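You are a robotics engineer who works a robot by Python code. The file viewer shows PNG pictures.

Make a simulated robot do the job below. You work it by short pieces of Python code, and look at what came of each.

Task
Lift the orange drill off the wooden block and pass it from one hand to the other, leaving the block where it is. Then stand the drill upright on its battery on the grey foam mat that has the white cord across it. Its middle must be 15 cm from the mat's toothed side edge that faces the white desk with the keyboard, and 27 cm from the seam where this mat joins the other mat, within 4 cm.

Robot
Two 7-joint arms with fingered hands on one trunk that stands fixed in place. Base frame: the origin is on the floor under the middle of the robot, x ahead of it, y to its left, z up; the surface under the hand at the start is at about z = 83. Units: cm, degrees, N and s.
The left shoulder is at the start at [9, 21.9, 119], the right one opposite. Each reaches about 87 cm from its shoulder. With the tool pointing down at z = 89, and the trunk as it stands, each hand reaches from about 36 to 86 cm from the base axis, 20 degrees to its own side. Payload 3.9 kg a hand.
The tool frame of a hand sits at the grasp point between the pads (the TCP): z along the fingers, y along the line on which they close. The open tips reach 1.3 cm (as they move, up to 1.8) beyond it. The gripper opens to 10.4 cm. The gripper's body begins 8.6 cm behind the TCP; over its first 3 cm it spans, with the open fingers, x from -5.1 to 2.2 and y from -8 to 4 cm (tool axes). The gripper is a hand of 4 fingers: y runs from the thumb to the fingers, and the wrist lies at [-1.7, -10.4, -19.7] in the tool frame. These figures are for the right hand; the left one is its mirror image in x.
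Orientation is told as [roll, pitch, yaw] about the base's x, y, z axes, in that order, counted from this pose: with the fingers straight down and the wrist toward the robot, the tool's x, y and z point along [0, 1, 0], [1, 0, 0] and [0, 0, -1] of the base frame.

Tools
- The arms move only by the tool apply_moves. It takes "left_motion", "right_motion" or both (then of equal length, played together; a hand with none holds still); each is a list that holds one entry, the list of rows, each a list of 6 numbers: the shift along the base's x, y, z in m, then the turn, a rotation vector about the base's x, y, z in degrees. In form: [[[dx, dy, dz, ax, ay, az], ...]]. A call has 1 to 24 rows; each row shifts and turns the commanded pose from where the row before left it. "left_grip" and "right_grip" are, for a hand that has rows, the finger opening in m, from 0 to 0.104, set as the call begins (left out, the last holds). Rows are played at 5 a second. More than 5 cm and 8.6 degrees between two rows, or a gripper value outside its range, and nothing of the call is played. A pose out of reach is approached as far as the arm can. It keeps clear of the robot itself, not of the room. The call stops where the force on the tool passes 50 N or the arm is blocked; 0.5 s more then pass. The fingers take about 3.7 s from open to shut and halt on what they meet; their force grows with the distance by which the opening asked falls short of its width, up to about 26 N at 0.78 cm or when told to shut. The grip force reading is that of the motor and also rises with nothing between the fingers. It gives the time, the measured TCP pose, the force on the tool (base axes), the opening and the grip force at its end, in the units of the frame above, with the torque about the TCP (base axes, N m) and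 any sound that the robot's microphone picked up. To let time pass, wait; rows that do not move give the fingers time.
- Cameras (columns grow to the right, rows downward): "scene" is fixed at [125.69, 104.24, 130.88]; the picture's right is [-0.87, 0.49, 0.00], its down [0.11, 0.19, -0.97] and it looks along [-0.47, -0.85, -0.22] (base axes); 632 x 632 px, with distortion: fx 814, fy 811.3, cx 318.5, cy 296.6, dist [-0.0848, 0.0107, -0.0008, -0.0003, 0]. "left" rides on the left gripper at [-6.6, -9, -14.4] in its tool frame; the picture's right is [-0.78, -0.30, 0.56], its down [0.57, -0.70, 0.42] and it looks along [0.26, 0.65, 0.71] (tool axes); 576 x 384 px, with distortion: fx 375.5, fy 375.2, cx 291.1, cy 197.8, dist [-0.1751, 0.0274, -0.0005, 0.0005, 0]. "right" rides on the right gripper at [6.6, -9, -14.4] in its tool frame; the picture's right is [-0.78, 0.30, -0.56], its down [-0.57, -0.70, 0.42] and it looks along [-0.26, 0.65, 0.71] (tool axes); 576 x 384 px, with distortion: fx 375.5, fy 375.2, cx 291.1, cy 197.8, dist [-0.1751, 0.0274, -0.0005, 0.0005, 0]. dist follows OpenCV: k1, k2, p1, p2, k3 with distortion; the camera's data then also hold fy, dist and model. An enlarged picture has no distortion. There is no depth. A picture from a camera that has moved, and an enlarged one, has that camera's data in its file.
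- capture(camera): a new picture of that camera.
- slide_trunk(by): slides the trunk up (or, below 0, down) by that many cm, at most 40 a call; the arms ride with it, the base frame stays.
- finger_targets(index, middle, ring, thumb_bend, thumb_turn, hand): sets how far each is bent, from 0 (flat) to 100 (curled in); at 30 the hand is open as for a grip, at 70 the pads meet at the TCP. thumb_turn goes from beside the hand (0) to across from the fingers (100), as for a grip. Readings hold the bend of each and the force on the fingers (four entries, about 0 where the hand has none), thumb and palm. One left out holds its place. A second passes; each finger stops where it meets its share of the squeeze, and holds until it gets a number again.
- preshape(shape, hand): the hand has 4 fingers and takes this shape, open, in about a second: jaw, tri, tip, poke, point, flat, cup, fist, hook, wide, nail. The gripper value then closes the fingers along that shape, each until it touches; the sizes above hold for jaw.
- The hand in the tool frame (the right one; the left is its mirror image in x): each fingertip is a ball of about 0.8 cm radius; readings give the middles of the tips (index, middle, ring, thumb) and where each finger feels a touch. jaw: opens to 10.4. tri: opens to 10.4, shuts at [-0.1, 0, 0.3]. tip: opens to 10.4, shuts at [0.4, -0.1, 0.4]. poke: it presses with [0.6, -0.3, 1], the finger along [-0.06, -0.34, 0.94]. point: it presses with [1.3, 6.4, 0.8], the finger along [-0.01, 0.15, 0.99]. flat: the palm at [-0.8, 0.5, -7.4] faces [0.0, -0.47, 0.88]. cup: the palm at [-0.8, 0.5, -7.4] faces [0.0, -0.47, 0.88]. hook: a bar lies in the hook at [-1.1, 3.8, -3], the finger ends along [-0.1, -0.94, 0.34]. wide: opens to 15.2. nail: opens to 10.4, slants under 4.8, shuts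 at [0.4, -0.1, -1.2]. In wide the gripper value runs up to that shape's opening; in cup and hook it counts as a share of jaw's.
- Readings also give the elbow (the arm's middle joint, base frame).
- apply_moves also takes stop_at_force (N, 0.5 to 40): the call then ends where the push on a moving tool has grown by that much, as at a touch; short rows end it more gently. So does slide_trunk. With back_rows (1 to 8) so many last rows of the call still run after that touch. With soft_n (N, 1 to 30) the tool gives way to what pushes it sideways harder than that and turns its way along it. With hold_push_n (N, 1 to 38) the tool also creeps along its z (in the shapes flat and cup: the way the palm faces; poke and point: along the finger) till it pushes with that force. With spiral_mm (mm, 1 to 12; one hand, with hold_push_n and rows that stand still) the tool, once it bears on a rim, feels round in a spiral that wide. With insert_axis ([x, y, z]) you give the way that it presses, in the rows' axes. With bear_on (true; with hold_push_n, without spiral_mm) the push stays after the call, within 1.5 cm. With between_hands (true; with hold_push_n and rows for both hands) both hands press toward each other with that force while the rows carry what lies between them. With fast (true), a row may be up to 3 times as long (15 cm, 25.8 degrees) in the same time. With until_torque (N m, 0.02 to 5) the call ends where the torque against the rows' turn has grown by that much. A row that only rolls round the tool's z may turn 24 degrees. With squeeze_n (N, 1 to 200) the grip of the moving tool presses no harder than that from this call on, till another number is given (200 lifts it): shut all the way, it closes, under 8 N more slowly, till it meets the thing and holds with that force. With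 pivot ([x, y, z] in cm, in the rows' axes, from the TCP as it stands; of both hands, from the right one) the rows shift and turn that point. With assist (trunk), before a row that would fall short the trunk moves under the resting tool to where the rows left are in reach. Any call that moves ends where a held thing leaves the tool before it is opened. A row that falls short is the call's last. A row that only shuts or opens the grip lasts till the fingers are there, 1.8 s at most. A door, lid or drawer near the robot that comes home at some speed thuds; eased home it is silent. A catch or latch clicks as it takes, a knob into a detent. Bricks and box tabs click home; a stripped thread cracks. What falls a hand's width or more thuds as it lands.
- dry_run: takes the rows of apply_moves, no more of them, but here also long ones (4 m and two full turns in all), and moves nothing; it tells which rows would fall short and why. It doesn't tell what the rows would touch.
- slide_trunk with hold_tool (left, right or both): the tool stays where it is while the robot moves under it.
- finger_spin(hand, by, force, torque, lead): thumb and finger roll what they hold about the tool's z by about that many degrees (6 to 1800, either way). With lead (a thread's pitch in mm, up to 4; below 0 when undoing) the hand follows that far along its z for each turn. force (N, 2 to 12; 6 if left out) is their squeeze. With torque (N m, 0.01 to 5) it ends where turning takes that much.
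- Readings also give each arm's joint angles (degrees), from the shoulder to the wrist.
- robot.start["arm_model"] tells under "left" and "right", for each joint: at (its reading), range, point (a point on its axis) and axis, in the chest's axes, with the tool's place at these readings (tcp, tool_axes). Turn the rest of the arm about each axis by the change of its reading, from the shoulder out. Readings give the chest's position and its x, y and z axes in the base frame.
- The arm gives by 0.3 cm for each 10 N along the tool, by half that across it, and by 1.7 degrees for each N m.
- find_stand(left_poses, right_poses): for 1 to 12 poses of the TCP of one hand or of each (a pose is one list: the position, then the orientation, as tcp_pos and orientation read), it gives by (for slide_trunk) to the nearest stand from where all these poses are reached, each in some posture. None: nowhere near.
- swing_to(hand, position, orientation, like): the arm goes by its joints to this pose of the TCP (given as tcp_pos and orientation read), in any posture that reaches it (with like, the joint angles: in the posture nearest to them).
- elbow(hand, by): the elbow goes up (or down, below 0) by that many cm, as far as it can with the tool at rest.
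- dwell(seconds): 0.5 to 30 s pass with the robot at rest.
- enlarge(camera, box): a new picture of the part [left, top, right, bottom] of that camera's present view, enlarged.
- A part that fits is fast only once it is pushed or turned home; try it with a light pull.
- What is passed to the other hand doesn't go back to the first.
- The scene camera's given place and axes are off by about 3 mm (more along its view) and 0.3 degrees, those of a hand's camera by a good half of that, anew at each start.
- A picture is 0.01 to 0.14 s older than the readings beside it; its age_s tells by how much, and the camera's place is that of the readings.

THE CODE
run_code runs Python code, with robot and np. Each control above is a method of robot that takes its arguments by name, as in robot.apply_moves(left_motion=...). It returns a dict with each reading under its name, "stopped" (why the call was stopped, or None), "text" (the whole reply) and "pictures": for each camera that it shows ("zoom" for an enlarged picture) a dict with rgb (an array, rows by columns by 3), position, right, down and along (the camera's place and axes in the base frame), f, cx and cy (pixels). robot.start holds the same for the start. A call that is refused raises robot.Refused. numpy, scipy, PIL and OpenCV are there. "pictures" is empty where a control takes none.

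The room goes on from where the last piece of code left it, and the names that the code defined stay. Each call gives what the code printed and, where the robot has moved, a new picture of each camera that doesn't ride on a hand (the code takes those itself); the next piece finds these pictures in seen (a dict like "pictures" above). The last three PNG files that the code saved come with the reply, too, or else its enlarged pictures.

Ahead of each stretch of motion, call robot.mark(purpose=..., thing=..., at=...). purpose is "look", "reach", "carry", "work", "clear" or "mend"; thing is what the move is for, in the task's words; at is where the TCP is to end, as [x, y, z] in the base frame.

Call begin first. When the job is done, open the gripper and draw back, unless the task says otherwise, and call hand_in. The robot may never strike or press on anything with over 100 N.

Request:
begin()

```text
The code runs in /workdir/runs/start0.
t: 0.0
left_tcp_pos: [57.96, 17.47, 125.5]
left_orientation: [0.0, 0.0, 0.0]
left_force: [-0.3, 0.0, 0.2]
left_torque: [-0.02, 0.0, 0.02]
left_opening: 10.35
left_grip_force: 0.0
left_shape: jaw
left_bend: [30.0, 30.0, 30.0, 30.0, 98.0]
left_finger forces: [0.1, 0.0, 0.1, 0.0, 0.1, 0.0]
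left_fingertips: [[-1.22, 5.97, 0.3], [1.13, 5.97, 0.38], [3.5, 5.97, -0.01], [-0.01, -5.99, 0.09]]
left_joint angles: [74.5, 55.6, -26.6, 107.3, 66.0, -110.0, 51.7]
left_elbow: [32.11, 38.88, 120.68]
right_tcp_pos: [55.34, -24.62, 118.2]
right_orientation: [0.0, 0.0, 0.0]
right_force: [0.9, 0.6, 0.2]
right_torque: [-0.02, 0.0, 0.01]
right_opening: 10.35
right_grip_force: 0.1
right_shape: jaw
right_bend: [30.0, 30.0, 30.0, 30.0, 98.0]
right_finger forces: [0.0, 0.1, 0.0, 0.0, 0.0, 0.0]
right_fingertips: [[1.24, 5.89, 0.24], [-1.09, 5.97, 0.44], [-3.52, 5.91, 0.0], [-0.03, -6.03, 0.07]]
right_joint angles: [68.1, 83.9, -34.5, 100.3, -97.5, 85.9, -147.1]
right_elbow: [21.69, -47.44, 123.79]
trunk travel left (down, up): [-62.8, 31.2]
chest position: [0.1, -0.02, 117.57]
chest axes: [[1.0, 0.0, -0.0002], [0.0, 1.0, 0.0], [0.0002, 0.0, 1.0]]
at 0 s; pictures: scene
```

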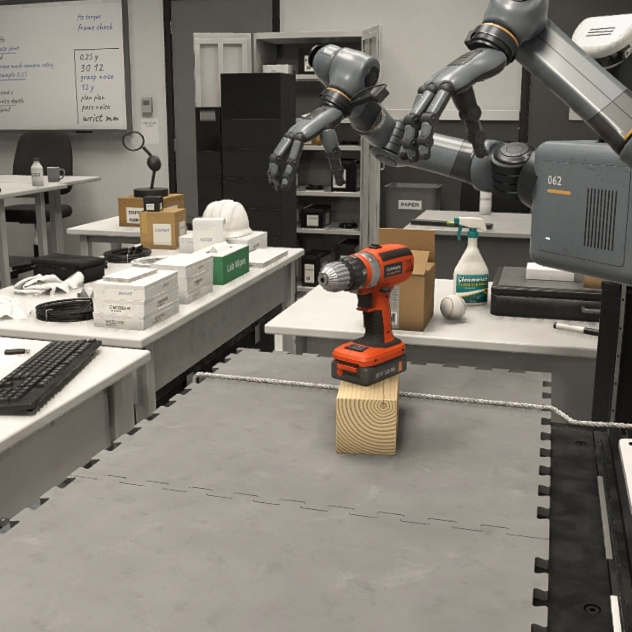

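```python
from PIL import Image
import cv2, json
print(robot.start.keys())
print(robot.start['arm_model'])
P={}
for c in ['scene','left','right']:
    r=robot.capture(camera=c)
    p=r['pictures'][c]; P[c]=p
    print(c,{k:v for k,v in p.items() if k!='rgb'})
    Image.fromarray(p['rgb']).resize((p['rgb'].shape[1]*2,p['rgb'].shape[0]*2),Image.LANCZOS).save(f'{c}0.png')
```

```text
dict_keys(['stopped', 'text', 't', 'left_tcp_pos', 'left_orientation', 'left_force', 'left_torque', 'left_opening', 'left_grip_force', 'left_shape', 'left_bend', 'left_finger forces', 'left_fingertips', 'left_joint angles', 'left_elbow', 'right_tcp_pos', 'right_orientation', 'right_force', 'right_torque', 'right_opening', 'right_grip_force', 'right_shape', 'right_bend', 'right_finger forces', 'right_fingertips', 'right_joint angles', 'right_elbow', 'trunk travel left (down, up)', 'chest position', 'chest axes', 'pictures', 'arm_model'])
{'left': {'at': [74.51, 55.61, -26.58, 107.34, 65.97, -110.04, 51.69], 'range': [[-66.0, 170.0], [-23.0, 147.0], [-147.0, 147.0], [2.0, 144.0], [-164.0, 164.0], [-115.0, 115.0], [-172.0, 172.0]], 'point': [[6.98, 15.36, 0.01], [8.96, 21.86, 1.45], [15.51, 27.55, 1.31], [32.3, 39.13, 2.91], [37.72, 32.45, 10.25], [47.57, 19.18, 27.62], [50.88, 19.18, 23.23]], 'axis': [[0.0001, -0.9554, -0.2955], [0.2669, -0.2847, 0.9207], [-0.755, -0.6556, 0.0161], [0.4162, -0.498, -0.7607], [-0.2588, 0.7372, -0.6242], [-0.6266, -0.6199, -0.4723], [-0.602, 0.0, 0.7985]], 'slides': [False, False, False, False, False, False, False], 'tcp': [58.02, 17.5, 7.97], 'tool_axes': [[0.0001, 1.0, 0.0], [1.0, -0.0001, 0.0002], [0.0002, 0.0, -1.0]]}, 'right': {'at': [68.12, 83.92, -34.51, 100.34, -97.5, 85.95, -147.13], 'range': [[-66.0, 170.0], [-23.0, 147.0], [-147.0, 147.0], [2.0, 144.0],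 [-164.0, 164.0], [-115.0, 115.0], [-172.0, 172.0]], 'point': [[6.98, -15.35, 0.01], [8.88, -21.92, 1.24], [12.06, -29.91, 2.38], [21.83, -47.42, 6.46], [31.09, -44.0, 11.98], [44.9, -26.28, 20.36], [48.21, -26.28, 15.96]], 'axis': [[-0.0001, -0.9553, 0.2956], [-0.3725, -0.2743, -0.8866], [0.3665, -0.9212, 0.131], [-0.4916, -0.0722, 0.8678], [0.7113, 0.5416, 0.448], [-0.434, 0.8398, -0.3263], [0.6018, 0.0007, -0.7987]], 'slides': [False, False, False, False, False, False, False], 'tcp': [55.35, -24.59, 0.7], 'tool_axes': [[-0.0007, 1.0, 0.0004], [1.0, 0.0007, 0.0], [0.0, 0.0004, -1.0]]}}
scene {'position': array([125.69, 104.24, 130.88]), 'right': array([-0.8734,  0.4869,  0.    ]), 'down': array([ 0.1085,  0.1945, -0.9749]), 'along': array([-0.4747, -0.8515, -0.2227]), 'f': 814.0, 'cx': 318.5, 'cy': 296.6, 'fy': 811.3, 'dist': array([-0.0848,  0.0107, -0.0008, -0.0003,  0.    ]), 'model': 'radial', 'age_s': 0.059}
left {'position': array([ 49.03,  10.87, 139.93]), 'right': array([-0.2962, -0.7754, -0.5577]), 'down': array([-0.7009,  0.5731, -0.4246]), 'along': array([ 0.6488,  0.2651, -0.7132]), 'f': 375.5, 'cx': 291.1, 'cy': 197.8, 'fy': 375.2, 'dist': array([-0.1751,  0.0274, -0.0005,  0.0005,  0.    ]), 'model': 'radial', 'age_s': 0.024}
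right {'position': array([ 46.31, -18.01, 132.64]), 'right': array([ 0.2969, -0.7759,  0.5566]), 'down': array([-0.7013, -0.5728, -0.4243]), 'along': array([ 0.6481, -0.2645, -0.7142]), 'f': 375.5, 'cx': 291.1, 'cy': 197.8, 'fy': 375.2, 'dist': array([-0.1751,  0.0274, -0.0005,  0.0005,  0.    ]), 'model': 'radial', 'age_s': 0.027}
at 0 s; pictures: scene0.png, left0.png, right0.png
```

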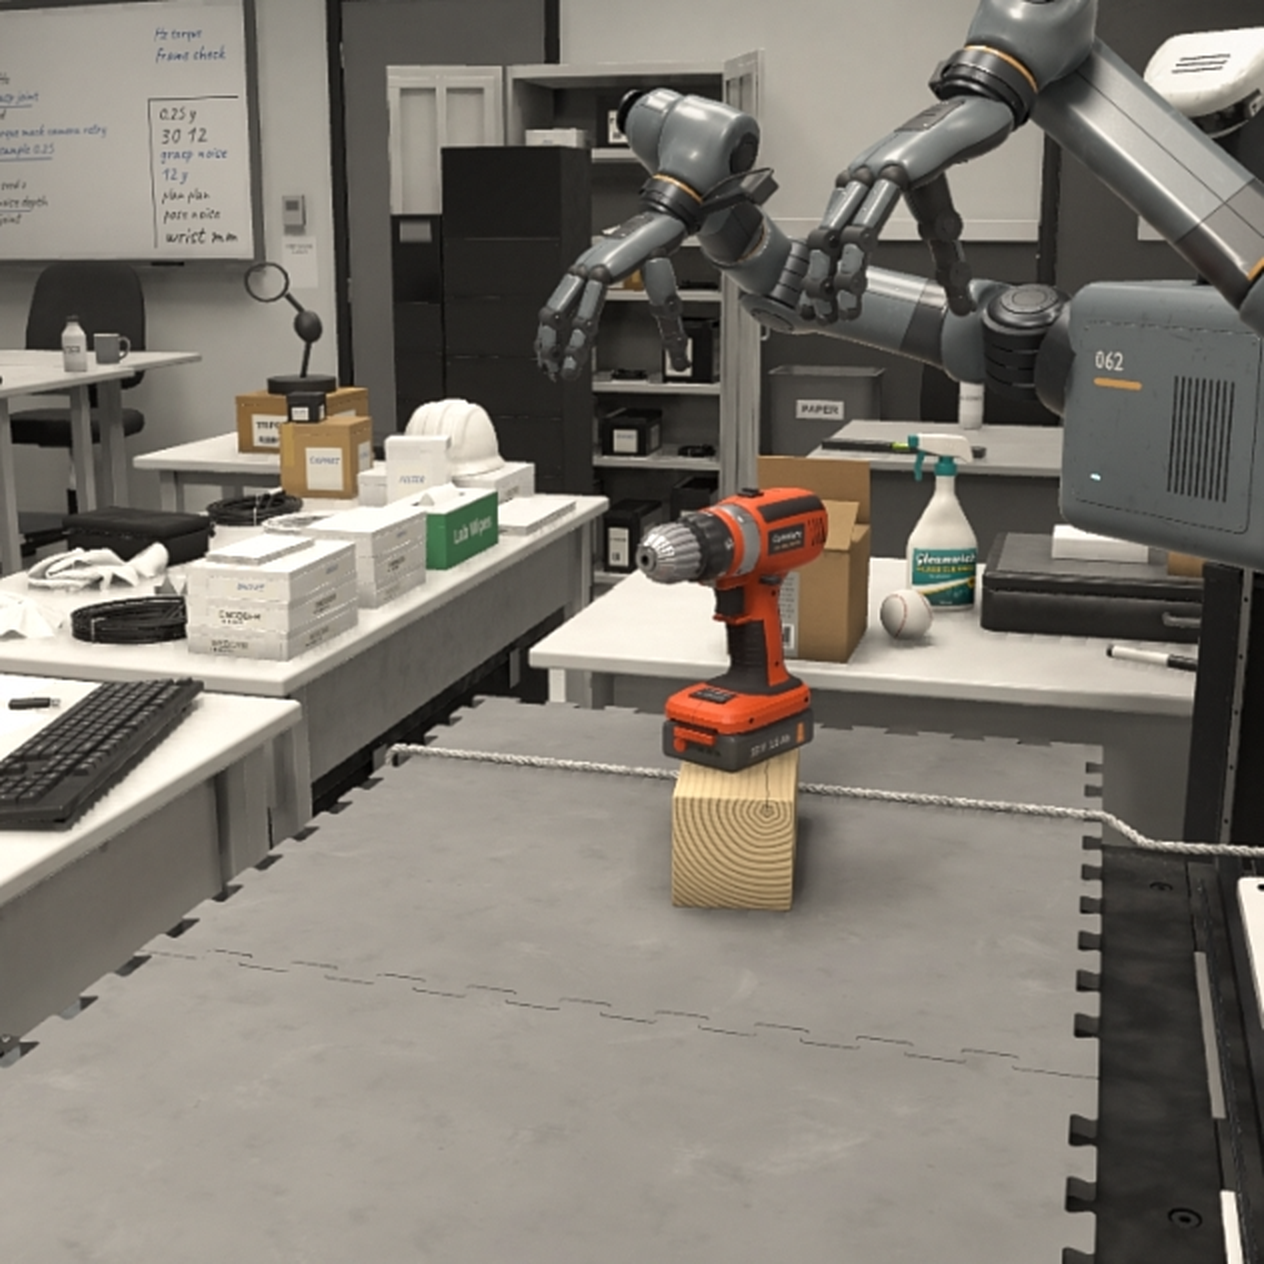

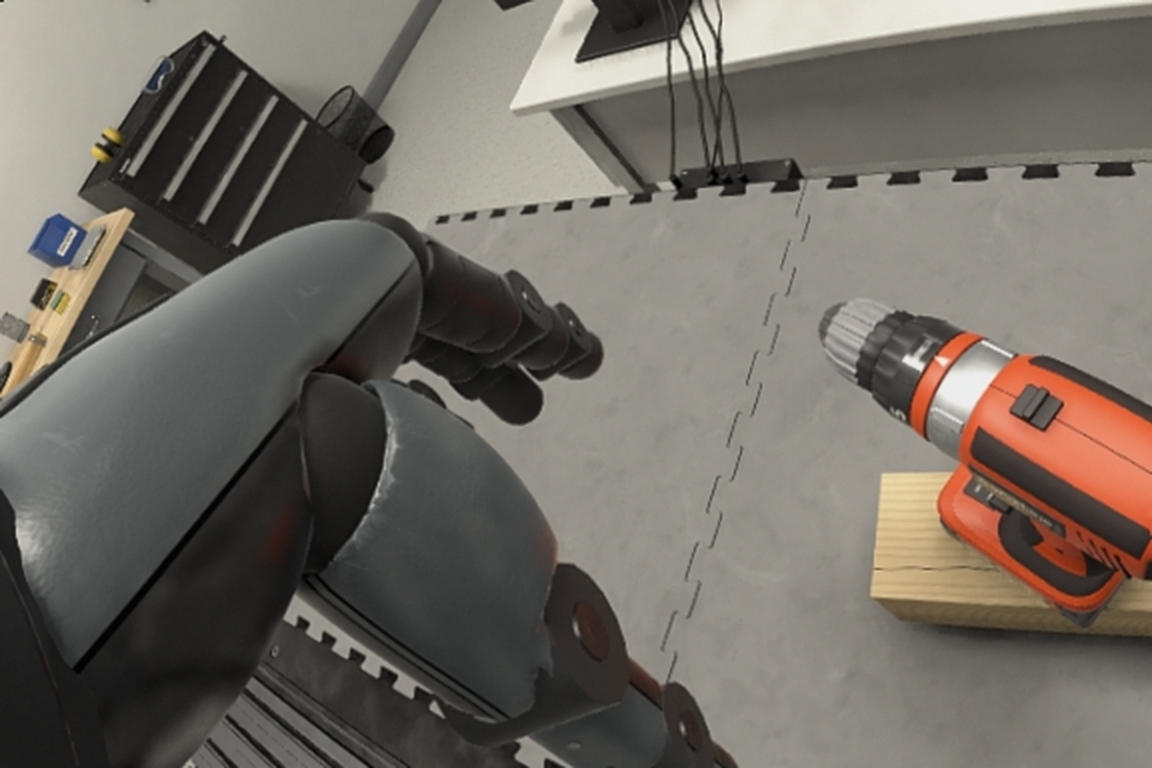

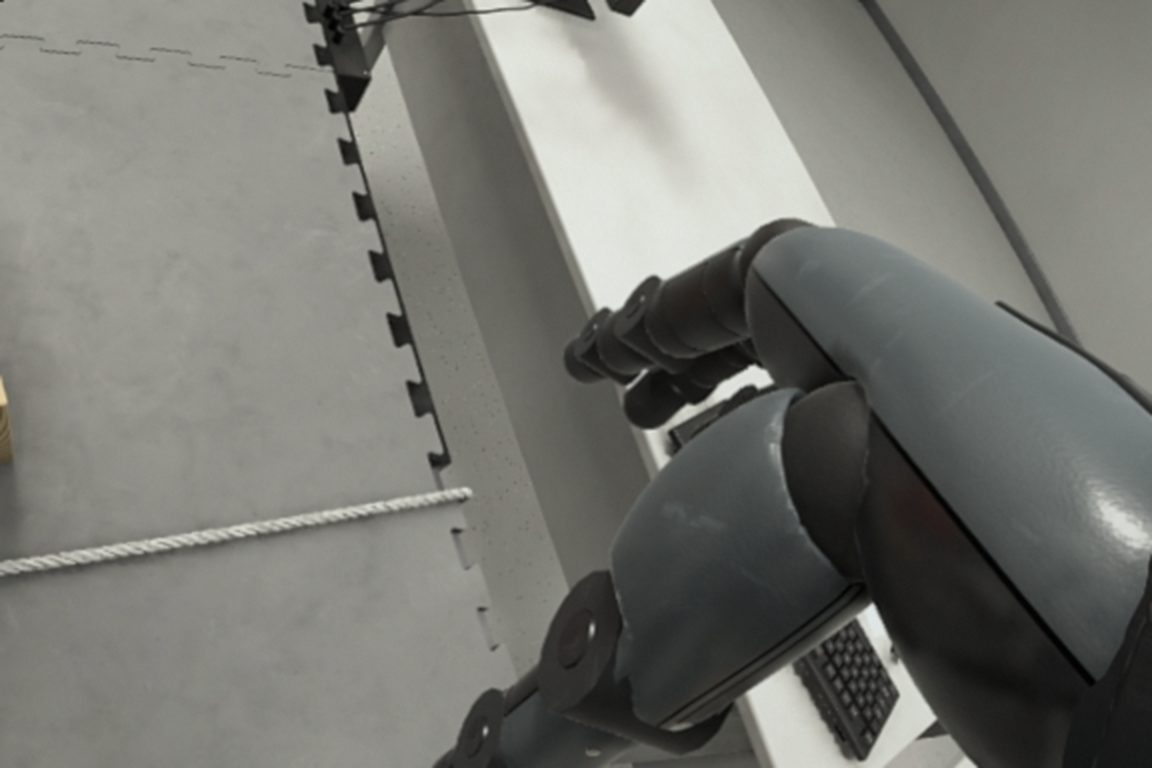

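```python
from scipy.spatial.transform import Rotation as Rot
from PIL import ImageDraw
def camR(p):
    R=np.array([p['right'],p['down'],p['along']],float)
    U,S,Vt=np.linalg.svd(R); return U@Vt
def camK(p): return np.array([[p['f'],0,p['cx']],[0,p.get('fy',p['f']),p['cy']],[0,0,1.]])
def camD(p): return np.array(p.get('dist',np.zeros(5)),float)
def proj(p,X):
    X=np.atleast_2d(np.array(X,float)); Xc=(X-p['position'])@camR(p).T
    x=Xc[:,0]/Xc[:,2]; y=Xc[:,1]/Xc[:,2]
    k1,k2,p1,p2,k3=camD(p); r2=x*x+y*y; f=1+k1*r2+k2*r2**2+k3*r2**3
    xd=x*f+2*p1*x*y+p2*(r2+2*x*x); yd=y*f+p1*(r2+2*y*y)+2*p2*x*y
    K=camK(p); uv=np.stack([K[0,0]*xd+K[0,2],K[1,1]*yd+K[1,2]],1)
    uv[(Xc[:,2]<=0)|(r2>3)]=-1e4
    return uv
def ray(p,uv):
    n=cv2.undistortPointsIter(np.array([[uv]],float),camK(p),camD(p),None,None,(3,100,1e-9))[0,0]
    d=camR(p).T@np.array([n[0],n[1],1.]); return d/np.linalg.norm(d)
def onz(p,uv,z):
    d=ray(p,uv); o=np.array(p['position'],float); return o+d*(z-o[2])/d[2]
def tri(*obs):
    A=np.zeros((3,3)); b=np.zeros(3); L=[]
    for p,uv in obs:
        d=ray(p,uv); M=np.eye(3)-np.outer(d,d); A+=M; b+=M@p['position']; L.append((M,p['position']))
    X=np.linalg.solve(A,b); return X,[round(float(np.linalg.norm(M@(X-o))),2) for M,o in L]
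def topdown(p,z,xr=(20,110),yr=(-60,60),s=10,grid=True):
    xs=np.arange(xr[1],xr[0],-1/s); ys=np.arange(yr[1],yr[0],-1/s)
    Y,X=np.meshgrid(ys,xs); pts=np.stack([X.ravel(),Y.ravel(),np.full(X.size,z)],1)
    uv=proj(p,pts).reshape(X.shape+(2,)).astype(np.float32)
    im=Image.fromarray(cv2.remap(p['rgb'],uv[...,0],uv[...,1],cv2.INTER_CUBIC))
    if grid:
        d=ImageDraw.Draw(im)
        for x in range(int(np.ceil(xr[0]/10)*10),xr[1]+1,10):
            for y in range(int(np.ceil(yr[0]/10)*10),yr[1]+1,10):
                u=(yr[1]-y)*s; v=(xr[1]-x)*s
                d.line([u-4,v,u+4,v],fill=(0,255,255)); d.line([u,v-4,u,v+4],fill=(0,255,255)); d.text((u+3,v+2),f'{x},{y}',fill=(255,255,0))
    return im
np.set_printoptions(precision=2,suppress=True)
for c in P: topdown(P[c],83).save(f'td_{c}.png')
```

```text
at 0 s; pictures: td_scene.png, td_left.png, td_right.png
```

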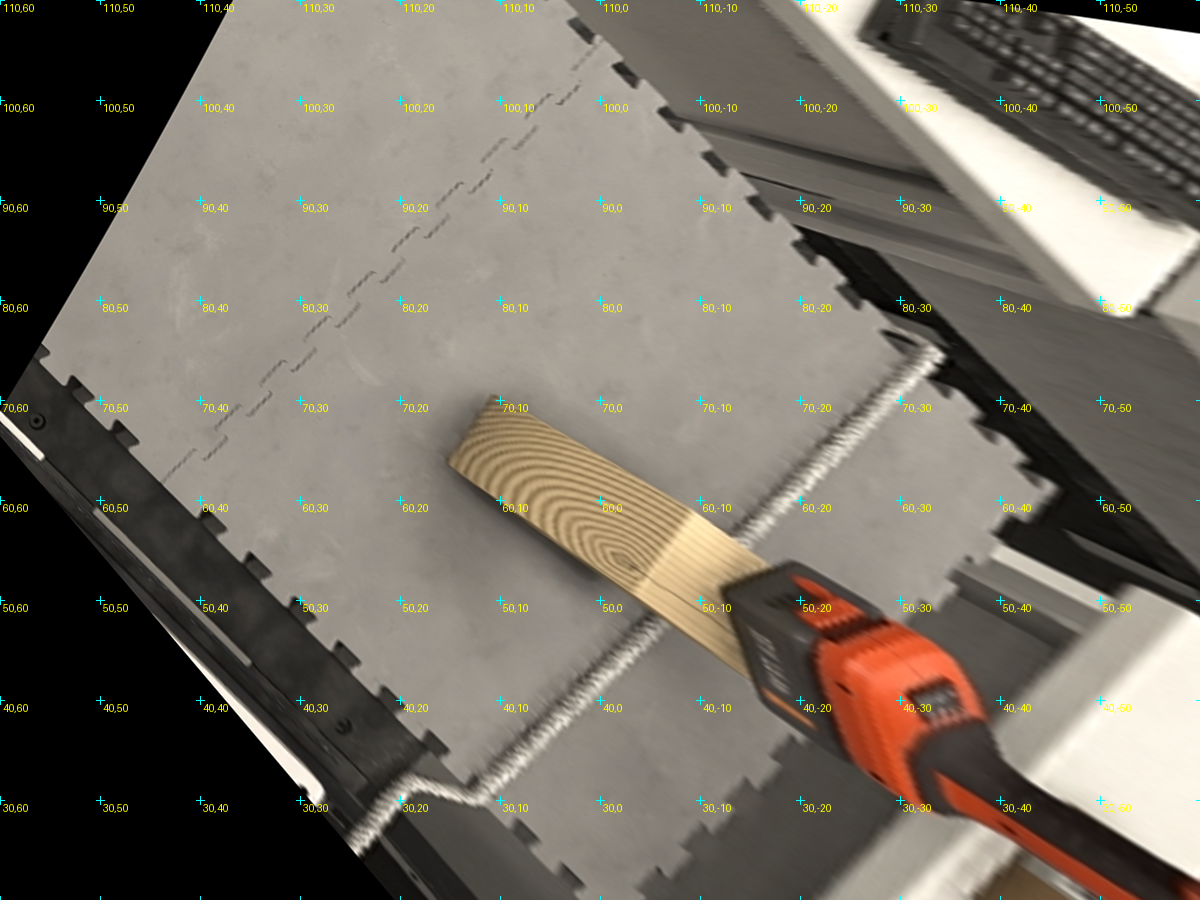

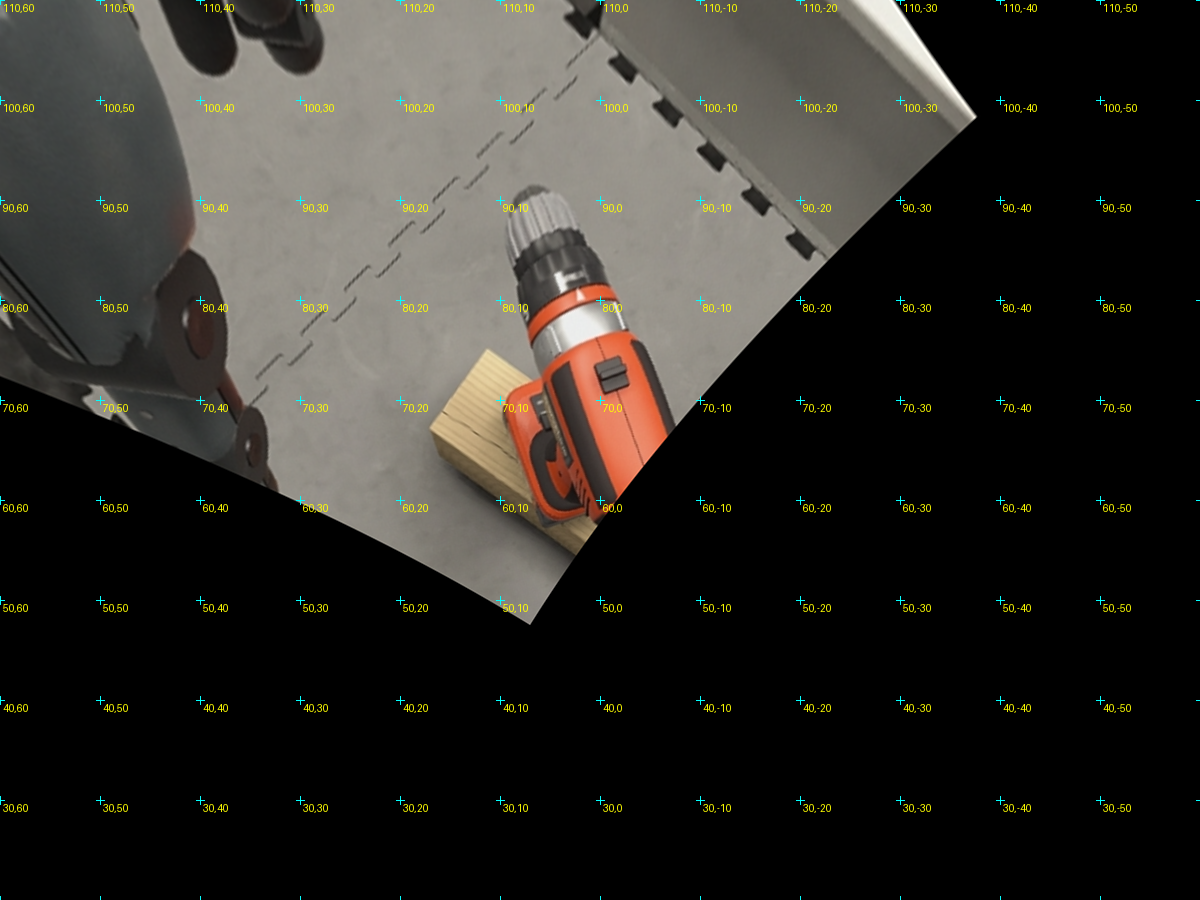

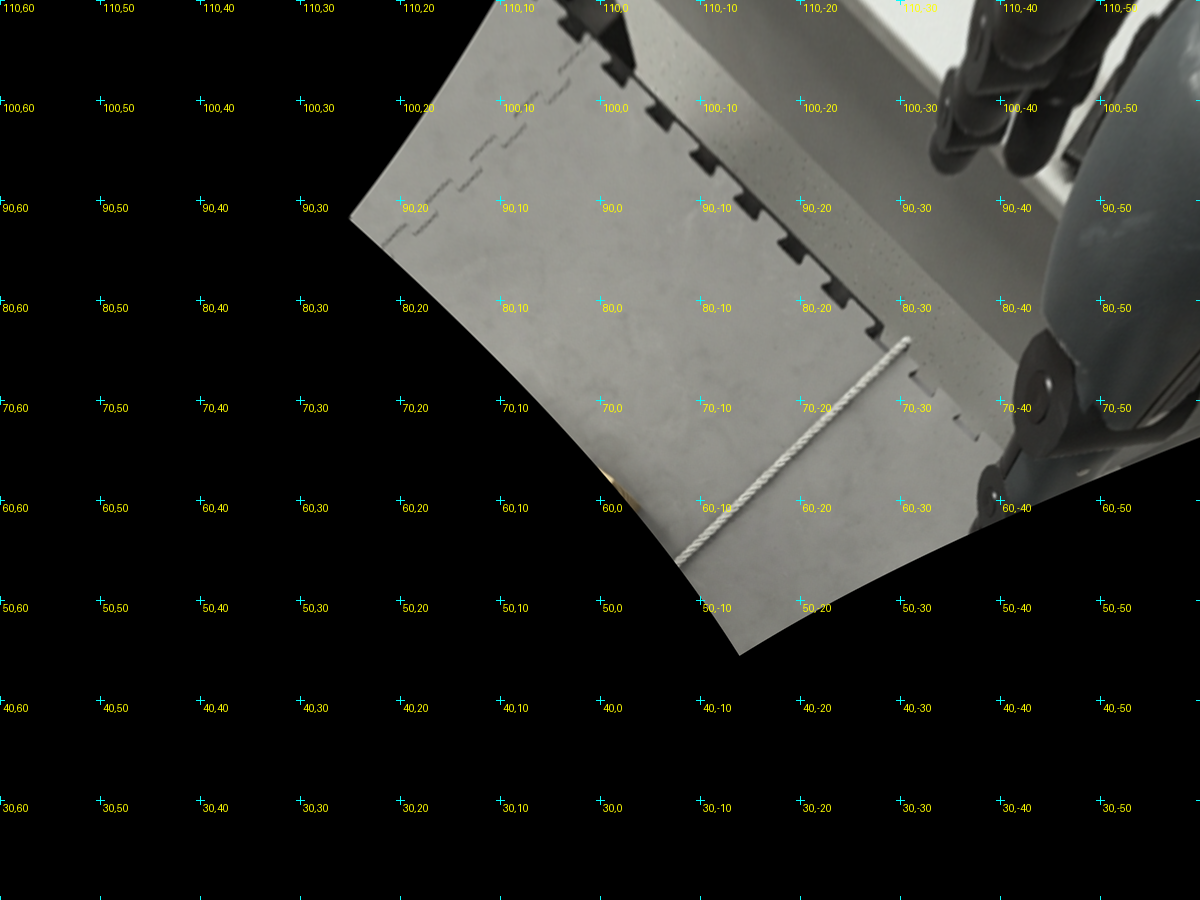

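```python
Z={}
r=robot.enlarge(camera='scene',box=[290,230,450,400]); Z['s1']=r['pictures']['zoom']; print({k:v for k,v in Z['s1'].items() if k!='rgb'},Z['s1']['rgb'].shape)
r=robot.enlarge(camera='left',box=[396,140,576,330]); Z['l1']=r['pictures']['zoom']; print({k:v for k,v in Z['l1'].items() if k!='rgb'},Z['l1']['rgb'].shape)
r=robot.enlarge(camera='scene',box=[300,330,440,470]); Z['s2']=r['pictures']['zoom']
```

```text
{'position': array([125.69, 104.24, 130.88]), 'right': array([-0.87,  0.49,  0.  ]), 'down': array([ 0.11,  0.19, -0.97]), 'along': array([-0.47, -0.85, -0.22]), 'f': 3005.3, 'cx': 124.9, 'cy': 247.3, 'age_s': 0.059} (632, 632, 3)
{'position': array([ 49.03,  10.87, 139.93]), 'right': array([-0.3 , -0.78, -0.56]), 'down': array([-0.7 ,  0.57, -0.42]), 'along': array([ 0.65,  0.27, -0.71]), 'f': 656.6, 'cx': -58.3, 'cy': 114.2, 'age_s': 0.024} (384, 576, 3)
at 0 s; pictures: 005_zoom.png, 006_zoom.png, 007_zoom.png
```

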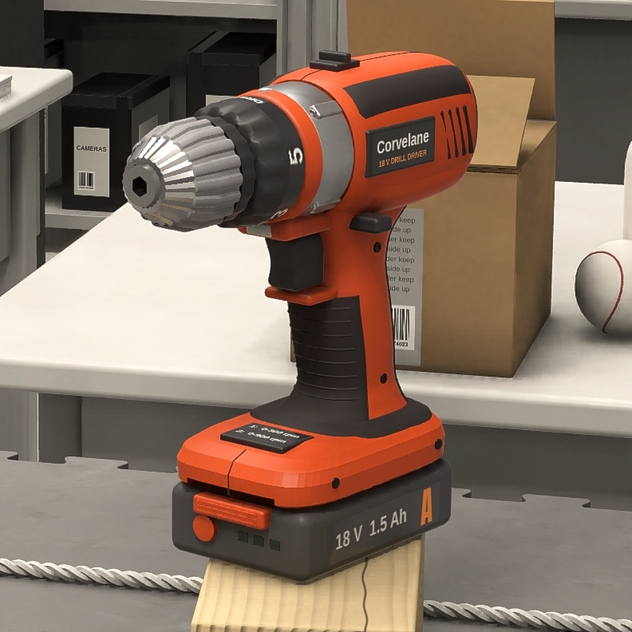

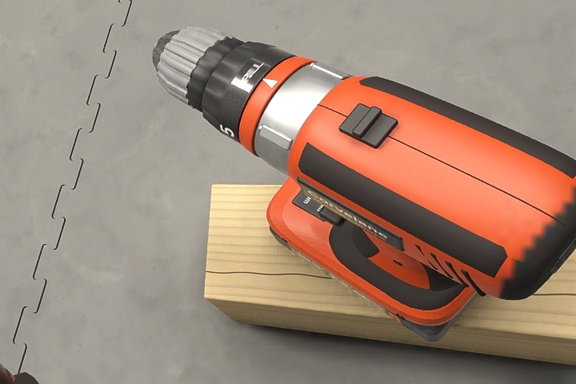

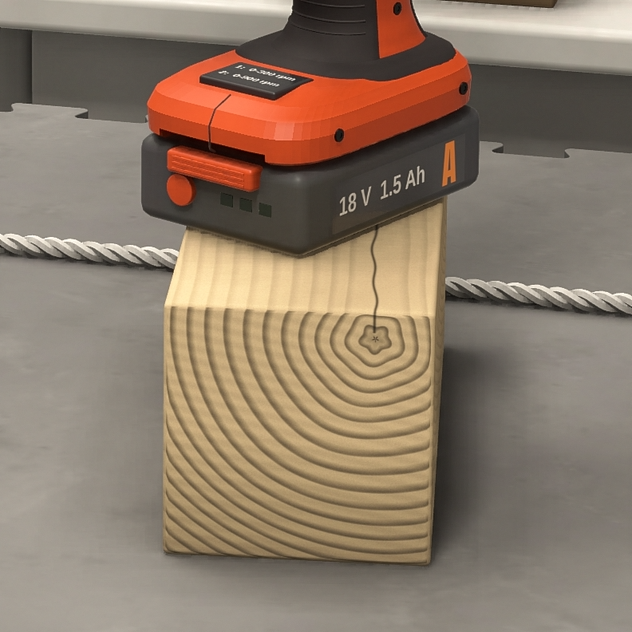

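```python
def show(p,name,k=2,pts=None,step=50,lines=None):
    im=Image.fromarray(p['rgb']).resize((p['rgb'].shape[1]*k,p['rgb'].shape[0]*k),Image.LANCZOS); d=ImageDraw.Draw(im)
    if step:
        for u in range(0,p['rgb'].shape[1],step): d.line([(u+.5)*k,0,(u+.5)*k,8],fill=(0,255,255)); d.text((u*k+3,8),str(u),fill=(0,255,255))
        for v in range(0,p['rgb'].shape[0],step): d.line([0,(v+.5)*k,8,(v+.5)*k],fill=(0,255,255)); d.text((10,v*k),str(v),fill=(0,255,255))
    if pts is not None:
        for u,v in (proj(p,pts)+.5)*k: d.ellipse([u-2,v-2,u+2,v+2],fill=(0,255,0))
    if lines is not None:
        for L in lines:
            uv=(proj(p,L)+.5)*k
            if (uv>-1e3).all(): d.line([tuple(a) for a in uv],fill=(0,255,0))
    im.save(name)
s1,l1,s2=Z['s1'],Z['l1'],Z['s2']
print('block top corner far', tri((s2,(164,306)),(l1,(212,184))))
print('block top corner near', tri((s2,(430,316)),(l1,(204,297))))
print('block bottom corner near', tri((s2,(430,564)),(l1,(238,322))))
print('crack', tri((s2,(375,314)),(l1,(206,271))))
print('arrow', tri((s1,(281,88)),(l1,(271,82))))
print('switch top', tri((s1,(335,53)),(l1,(367,121))))
print('chuck tip', tri((s1,(140,186)),(l1,(157,52))))
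print('seam top front', tri((s1,(303,80)),(l1,(318,104))))
show(s1,'a.png'); show(l1,'b.png')
```

```text
block top corner far (array([71.07, 11.25, 91.63]), [0.08, 0.08])
block top corner near (array([64.35, 16.16, 91.66]), [0.05, 0.05])
block bottom corner near (array([64.06, 15.92, 83.25]), [0.12, 0.12])
crack (array([65.77, 15.11, 91.66]), [0.11, 0.11])
arrow (array([ 64.6 ,   6.55, 111.08]), [0.31, 0.31])
switch top (array([ 60.74,   4.86, 111.78]), [0.03, 0.03])
chuck tip (array([ 72.  ,   9.22, 108.24]), [0.08, 0.08])
seam top front (array([ 62.77,   5.62, 110.99]), [0.08, 0.08])
at 0 s; pictures: a.png, b.png
```

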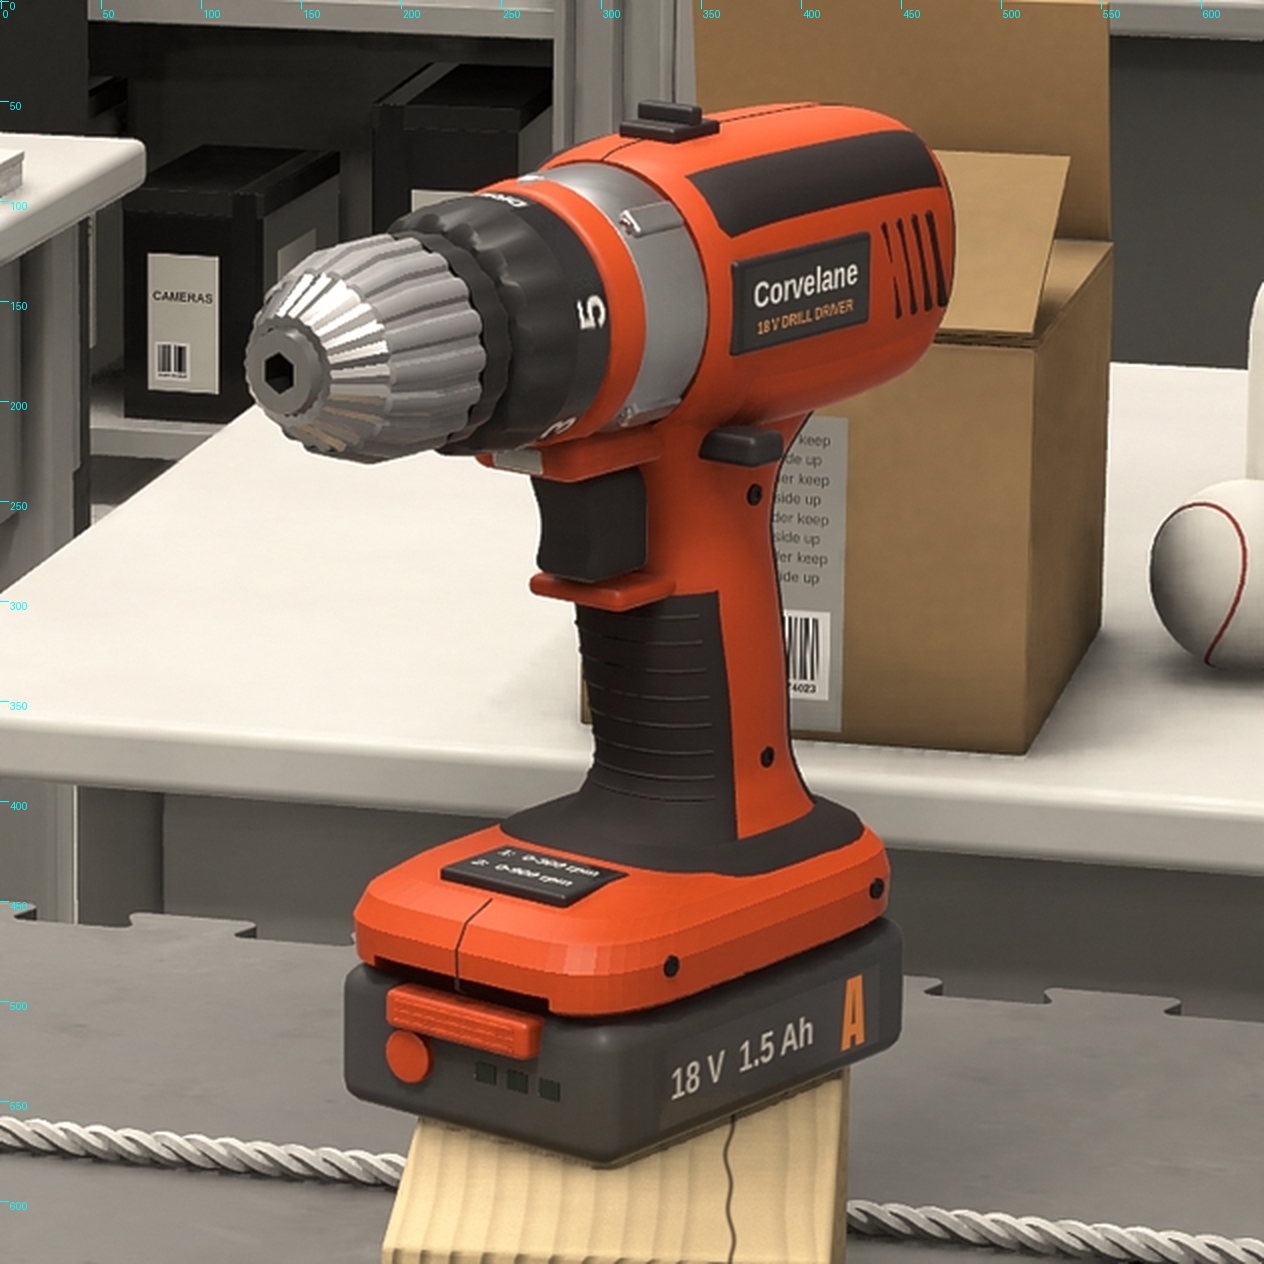

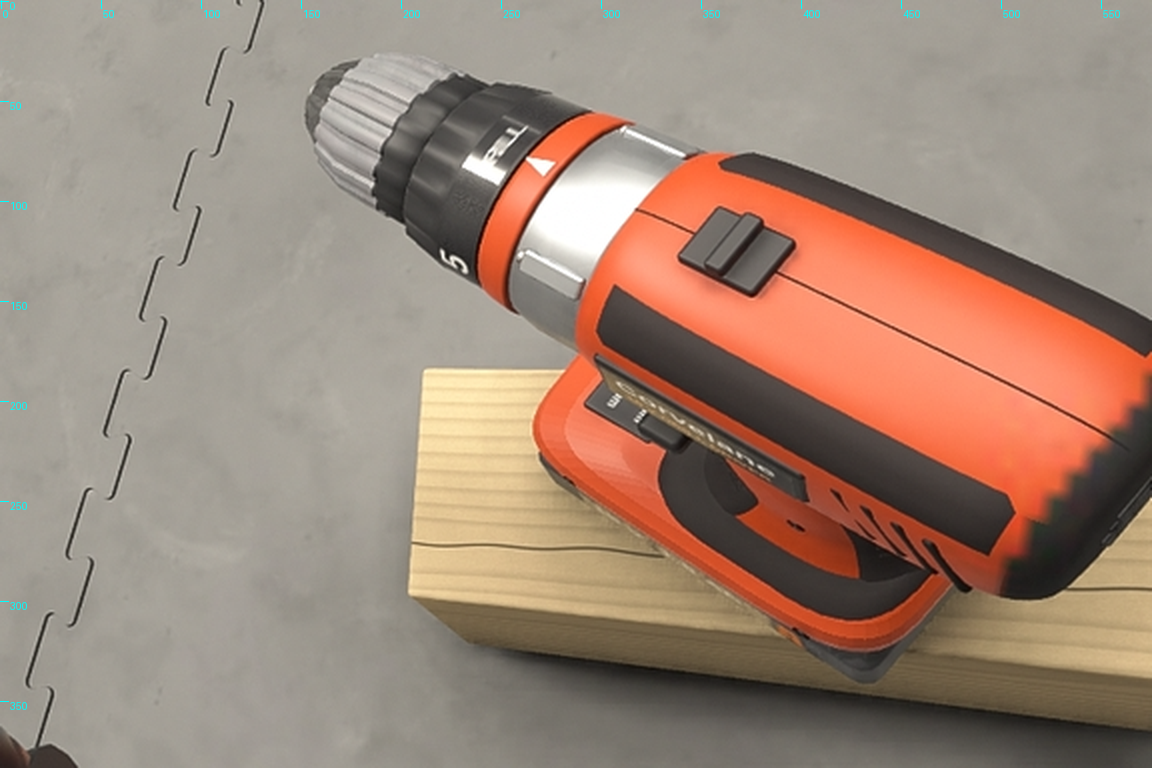

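```python
for uv in [(318,104),(390,136),(450,164),(535,207)]: print('seam',onz(l1,uv,111.1))
for uv in [(173,543),(303,584),(450,521)]: print('bat',onz(s1,uv,91.7))
for uv in [(270,230),(437,341)]: print('batL',onz(l1,uv,92.2),onz(l1,uv,94))
yaw0=np.radians(21.0); fa=np.array([np.cos(yaw0),np.sin(yaw0),0]); fb=np.array([-fa[1],fa[0],0]); O=np.array([60.74,4.86,91.65])
def onplane(p,uv,o,n):
    d=ray(p,uv); return p['position']+d*((o-p['position'])@n)/(d@n)
def D(X): return np.array([(X-O)@fa,(X-O)@fb,X[2]-O[2]])
def orthoview(p,o,e1,e2,r1,r2,s=40,st=2):
    a=np.arange(r1[0],r1[1],1/s); c=np.arange(r2[1],r2[0],-1/s); A,C=np.meshgrid(a,c)
    pts=o+A.reshape(-1,1)*e1+C.reshape(-1,1)*e2
    uv=proj(p,pts).reshape(A.shape+(2,)).astype(np.float32)
    im=Image.fromarray(cv2.remap(p['rgb'],uv[...,0],uv[...,1],cv2.INTER_CUBIC)); d=ImageDraw.Draw(im)
    for x in np.arange(r1[0],r1[1],st):
        for y in np.arange(r2[0],r2[1],st):
            u=(x-r1[0])*s; v=(r2[1]-y)*s
            d.line([u-3,v,u+3,v],fill=(0,255,255)); d.line([u,v-3,u,v+3],fill=(0,255,255)); d.text((u+3,v+2),f'{x},{y}',fill=(0,255,255))
    return im
orthoview(s1,O,fa,np.array([0,0,1.]),(-14,16),(-2,22)).save('a.png')
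orthoview(l1,O+[0,0,16.6],fa,fb,(-12,16),(-8,8)).save('b.png')
for n,u1,u2 in [('label FT',(366,131),(297,177)),('label RT',(434,116),(402,236)),('screw handle low',(383,378),(397,262)),('screw foot F',(335,483),(283,240)),('screw foot R',(438,444),(400,317)),('strip F top',(343,88),(306,143)),('strip F bot',(361,118),(298,164)),('dir sw',(380,218),(330,217))]:
    X,e=tri((s1,u1),(l1,u2)); print(n,X,D(X),e)
for uv in [(173,543),(303,584),(450,521)]: print('bat',D(onz(s1,uv,91.7)))
```

```text
seam [ 62.79   5.58 111.1 ]
seam [ 60.04   4.49 111.1 ]
seam [ 58.     3.73 111.1 ]
seam [ 55.4    2.87 111.1 ]
bat [66.91  2.85 91.7 ]
bat [64.98  9.71 91.7 ]
bat [55.34  5.99 91.7 ]
batL [65.9   9.91 92.2 ] [65.26  9.94 94.  ]
batL [55.86  6.33 92.2 ] [55.6  6.5 94. ]
label FT [ 61.28   7.99 109.18] [ 1.63  2.72 17.53] [0.03, 0.03]
label RT [ 57.05   6.45 109.17] [-2.87  2.8  17.52] [0.08, 0.08]
screw handle low [58.9   5.93 98.38] [-1.34  1.65  6.73] [0.07, 0.07]
screw foot F [63.68  9.77 95.68] [4.5  3.53 4.03] [0.07, 0.07]
screw foot R [57.08  7.35 95.68] [-2.53  3.64  4.03] [0.06, 0.06]
strip F top [ 61.71   6.97 110.76] [ 1.66  1.62 19.11] [0.03, 0.03]
strip F bot [ 61.46   7.71 109.71] [ 1.69  2.41 18.06] [0.13, 0.13]
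dir sw [ 60.3    7.66 105.53] [ 0.6   2.77 13.88] [0.01, 0.01]
bat [ 5.04 -4.09  0.05]
bat [5.7  3.01 0.05]
bat [-4.64  2.99  0.05]
at 0 s; pictures: a.png, b.png
```

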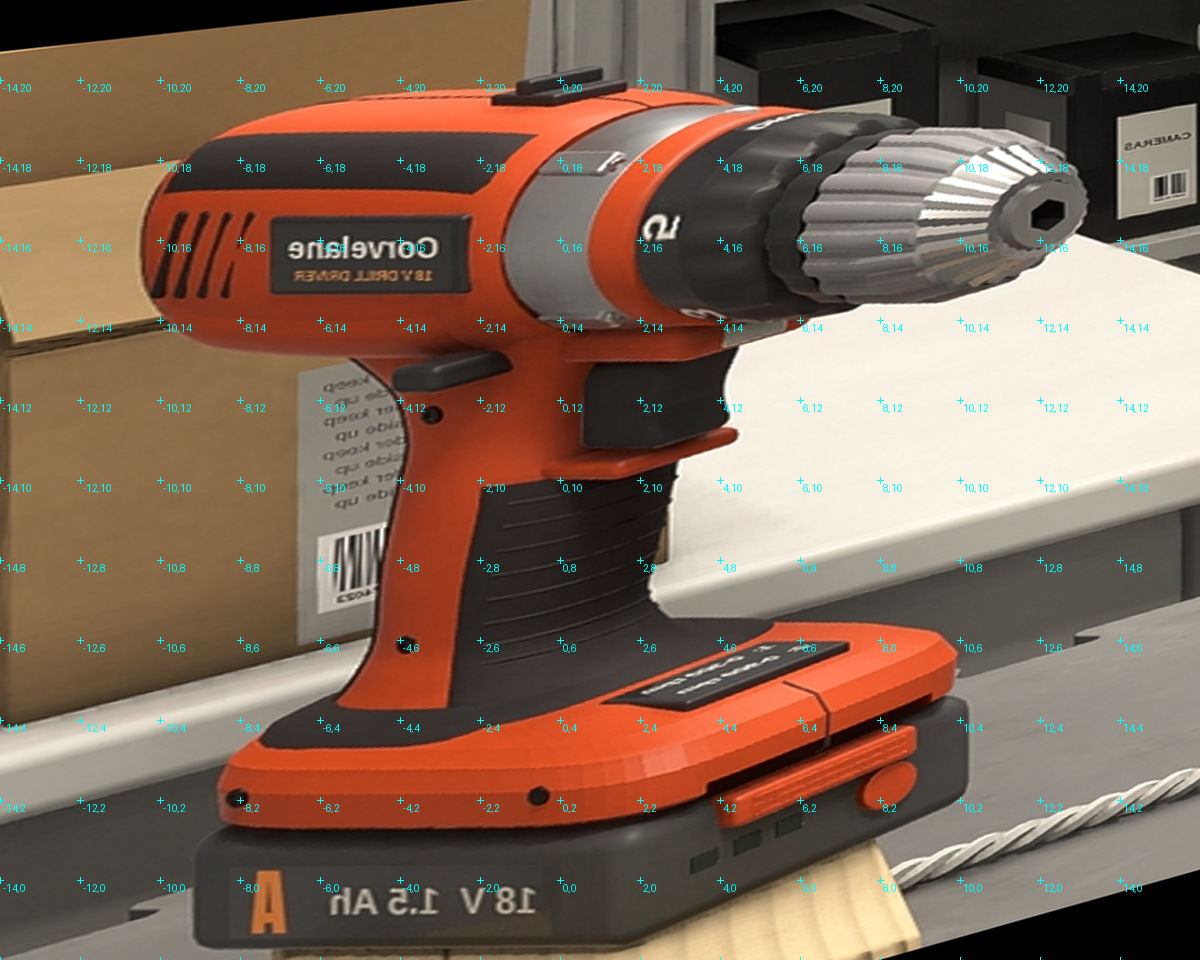

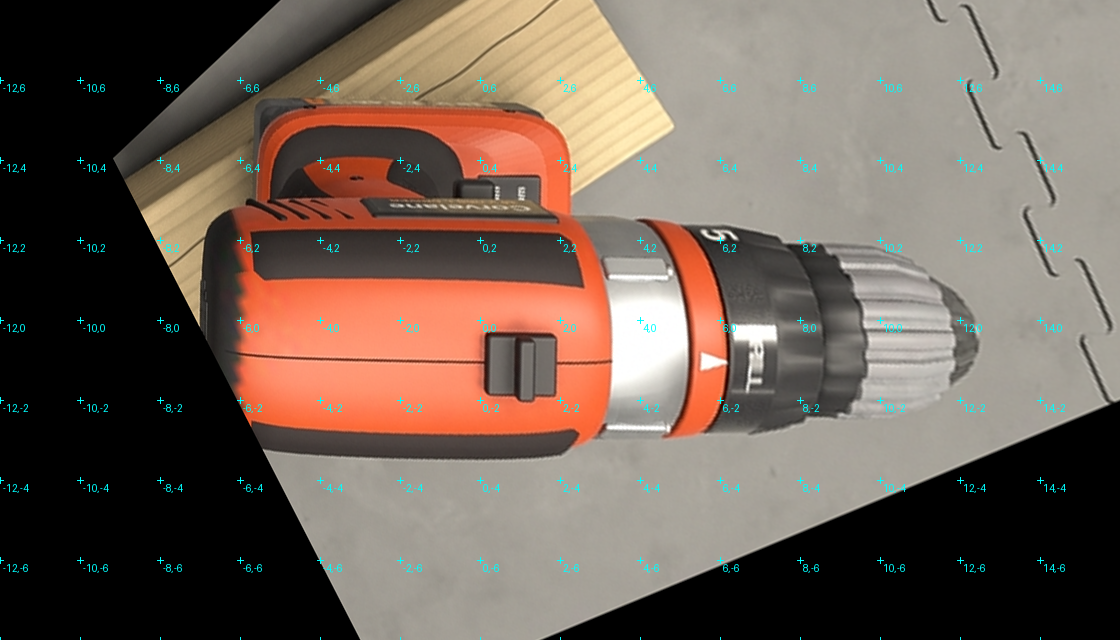

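```python
R0=np.array([[0,1,0],[1,0,0],[0,0,-1.]]).T
def ori2R(o): return Rot.from_euler('xyz',o,degrees=True).as_matrix()@R0
def R2ori(R): return Rot.from_matrix(R@R0.T).as_euler('xyz',degrees=True)
def Rz(d): return Rot.from_euler('z',d,degrees=True).as_matrix()
def Ry(d): return Rot.from_euler('y',d,degrees=True).as_matrix()
def pose(r,h): return np.array(r[h+'_tcp_pos'],float),ori2R(r[h+'_orientation'])
def rows_from(poses):
    out=[]
    for (p0,Ra),(p1,Rb) in zip(poses[:-1],poses[1:]):
        out.append([float(v) for v in list((p1-p0)/100)+list(Rot.from_matrix(Rb@Ra.T).as_rotvec(degrees=True))])
    return out
yaw0=20.4; fa=Rz(yaw0)[:,0]; fb=Rz(yaw0)[:,1]
# grips in the drill's frame
gL=(np.array([0.7,0,16.4]),np.array([[1,0,0],[0,-1,0],[0,0,-1.]]).T)
gR=(np.array([-0.6,0,10.2]),Ry(4)@np.array([[0,0,1.],[0,-1,0],[1,0,0]]).T)
def G(o,yaw,g,off=(0,0,0)): return np.array(o)+Rz(yaw)@(g[0]+off),Rz(yaw)@g[1]
S=robot.start
H=np.array([69,-7,96.]); hy=68
T=np.array([75.3,-9,83.])
pl=[pose(S,'left'),G(O,yaw0,gL,(0,0,8)),G(O,yaw0,gL),G(O,yaw0,gL,(0,0,5)),G(H,hy,gL),G(H,hy,gL,(0,0,8))]
pr=[pose(S,'right'),G(H,hy,gR,(-12,0,0)),G(H,hy,gR),G(T,hy,gR,(0,0,5)),G(T,hy,gR),G(T,hy,gR,(-12,0,0))]
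for p,R in pl+pr: print(p,R2ori(R))
print(robot.dry_run(left_motion=[rows_from(pl)])['text'])
print(robot.dry_run(right_motion=[rows_from(pr)]))
robot.enlarge(camera='scene',box=[250,30,420,200]);robot.enlarge(camera='scene',box=[380,10,550,180]);
r=robot.enlarge(camera='right',box=[0,140,100,300]); Z['r1']=r['pictures']['zoom']
```

```text
[ 57.96  17.47 125.5 ] [0. 0. 0.]
[ 61.4    5.1  116.05] [  0.    0.  -69.6]
[ 61.4    5.1  108.05] [  0.    0.  -69.6]
[ 61.4    5.1  113.05] [  0.    0.  -69.6]
[ 69.26  -6.35 112.4 ] [  0.   0. -22.]
[ 69.26  -6.35 120.4 ] [  0.   0. -22.]
[ 55.34 -24.62 118.2 ] [0. 0. 0.]
[ 64.28 -18.68 106.2 ] [ 86.   0. -22.]
[ 68.78  -7.56 106.2 ] [ 86.   0. -22.]
[75.08 -9.56 98.2 ] [ 86.   0. -22.]
[75.08 -9.56 93.2 ] [ 86.   0. -22.]
[ 70.58 -20.68  93.2 ] [ 86.   0. -22.]
every row is in reach
left fingertips at the last pose, as now bent (base frame): [[74.4, -9.6, 120.1], [75.3, -7.6, 120.0], [76.2, -5.3, 120.4], [63.8, -4.1, 120.3]]
{'stopped': None, 'text': 'right hand would fall short: row 4, 5 (row 4: joint 7 at its end (1 is at the shoulder); short by 4.5 cm and 0.0 degrees; another posture of the arm reaches the last pose; with assist the robot looks for a place from which the rows are in reach)\nright fingertips at the last pose, as now bent (base frame): [[76.2, -22.5, 94.4], [76.3, -22.6, 92.1], [76.0, -23.1, 89.8], [65.1, -18.3, 93.2]]', 'right hand would fall short': 'row 4, 5 (row 4: joint 7 at its end (1 is at the shoulder); short by 4.5 cm and 0.0 degrees; another posture of the arm reaches the last pose; with assist the robot looks for a place from which the rows are in reach)', 'right fingertips at the last pose, as now bent (base frame)': [[76.2, -22.5, 94.4], [76.3, -22.6, 92.1], [76.0, -23.1, 89.8], [65.1, -18.3, 93.2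]], 'pictures': {}}
at 0 s; pictures: scene, 010_zoom.png, 011_zoom.png, 012_zoom.png
```

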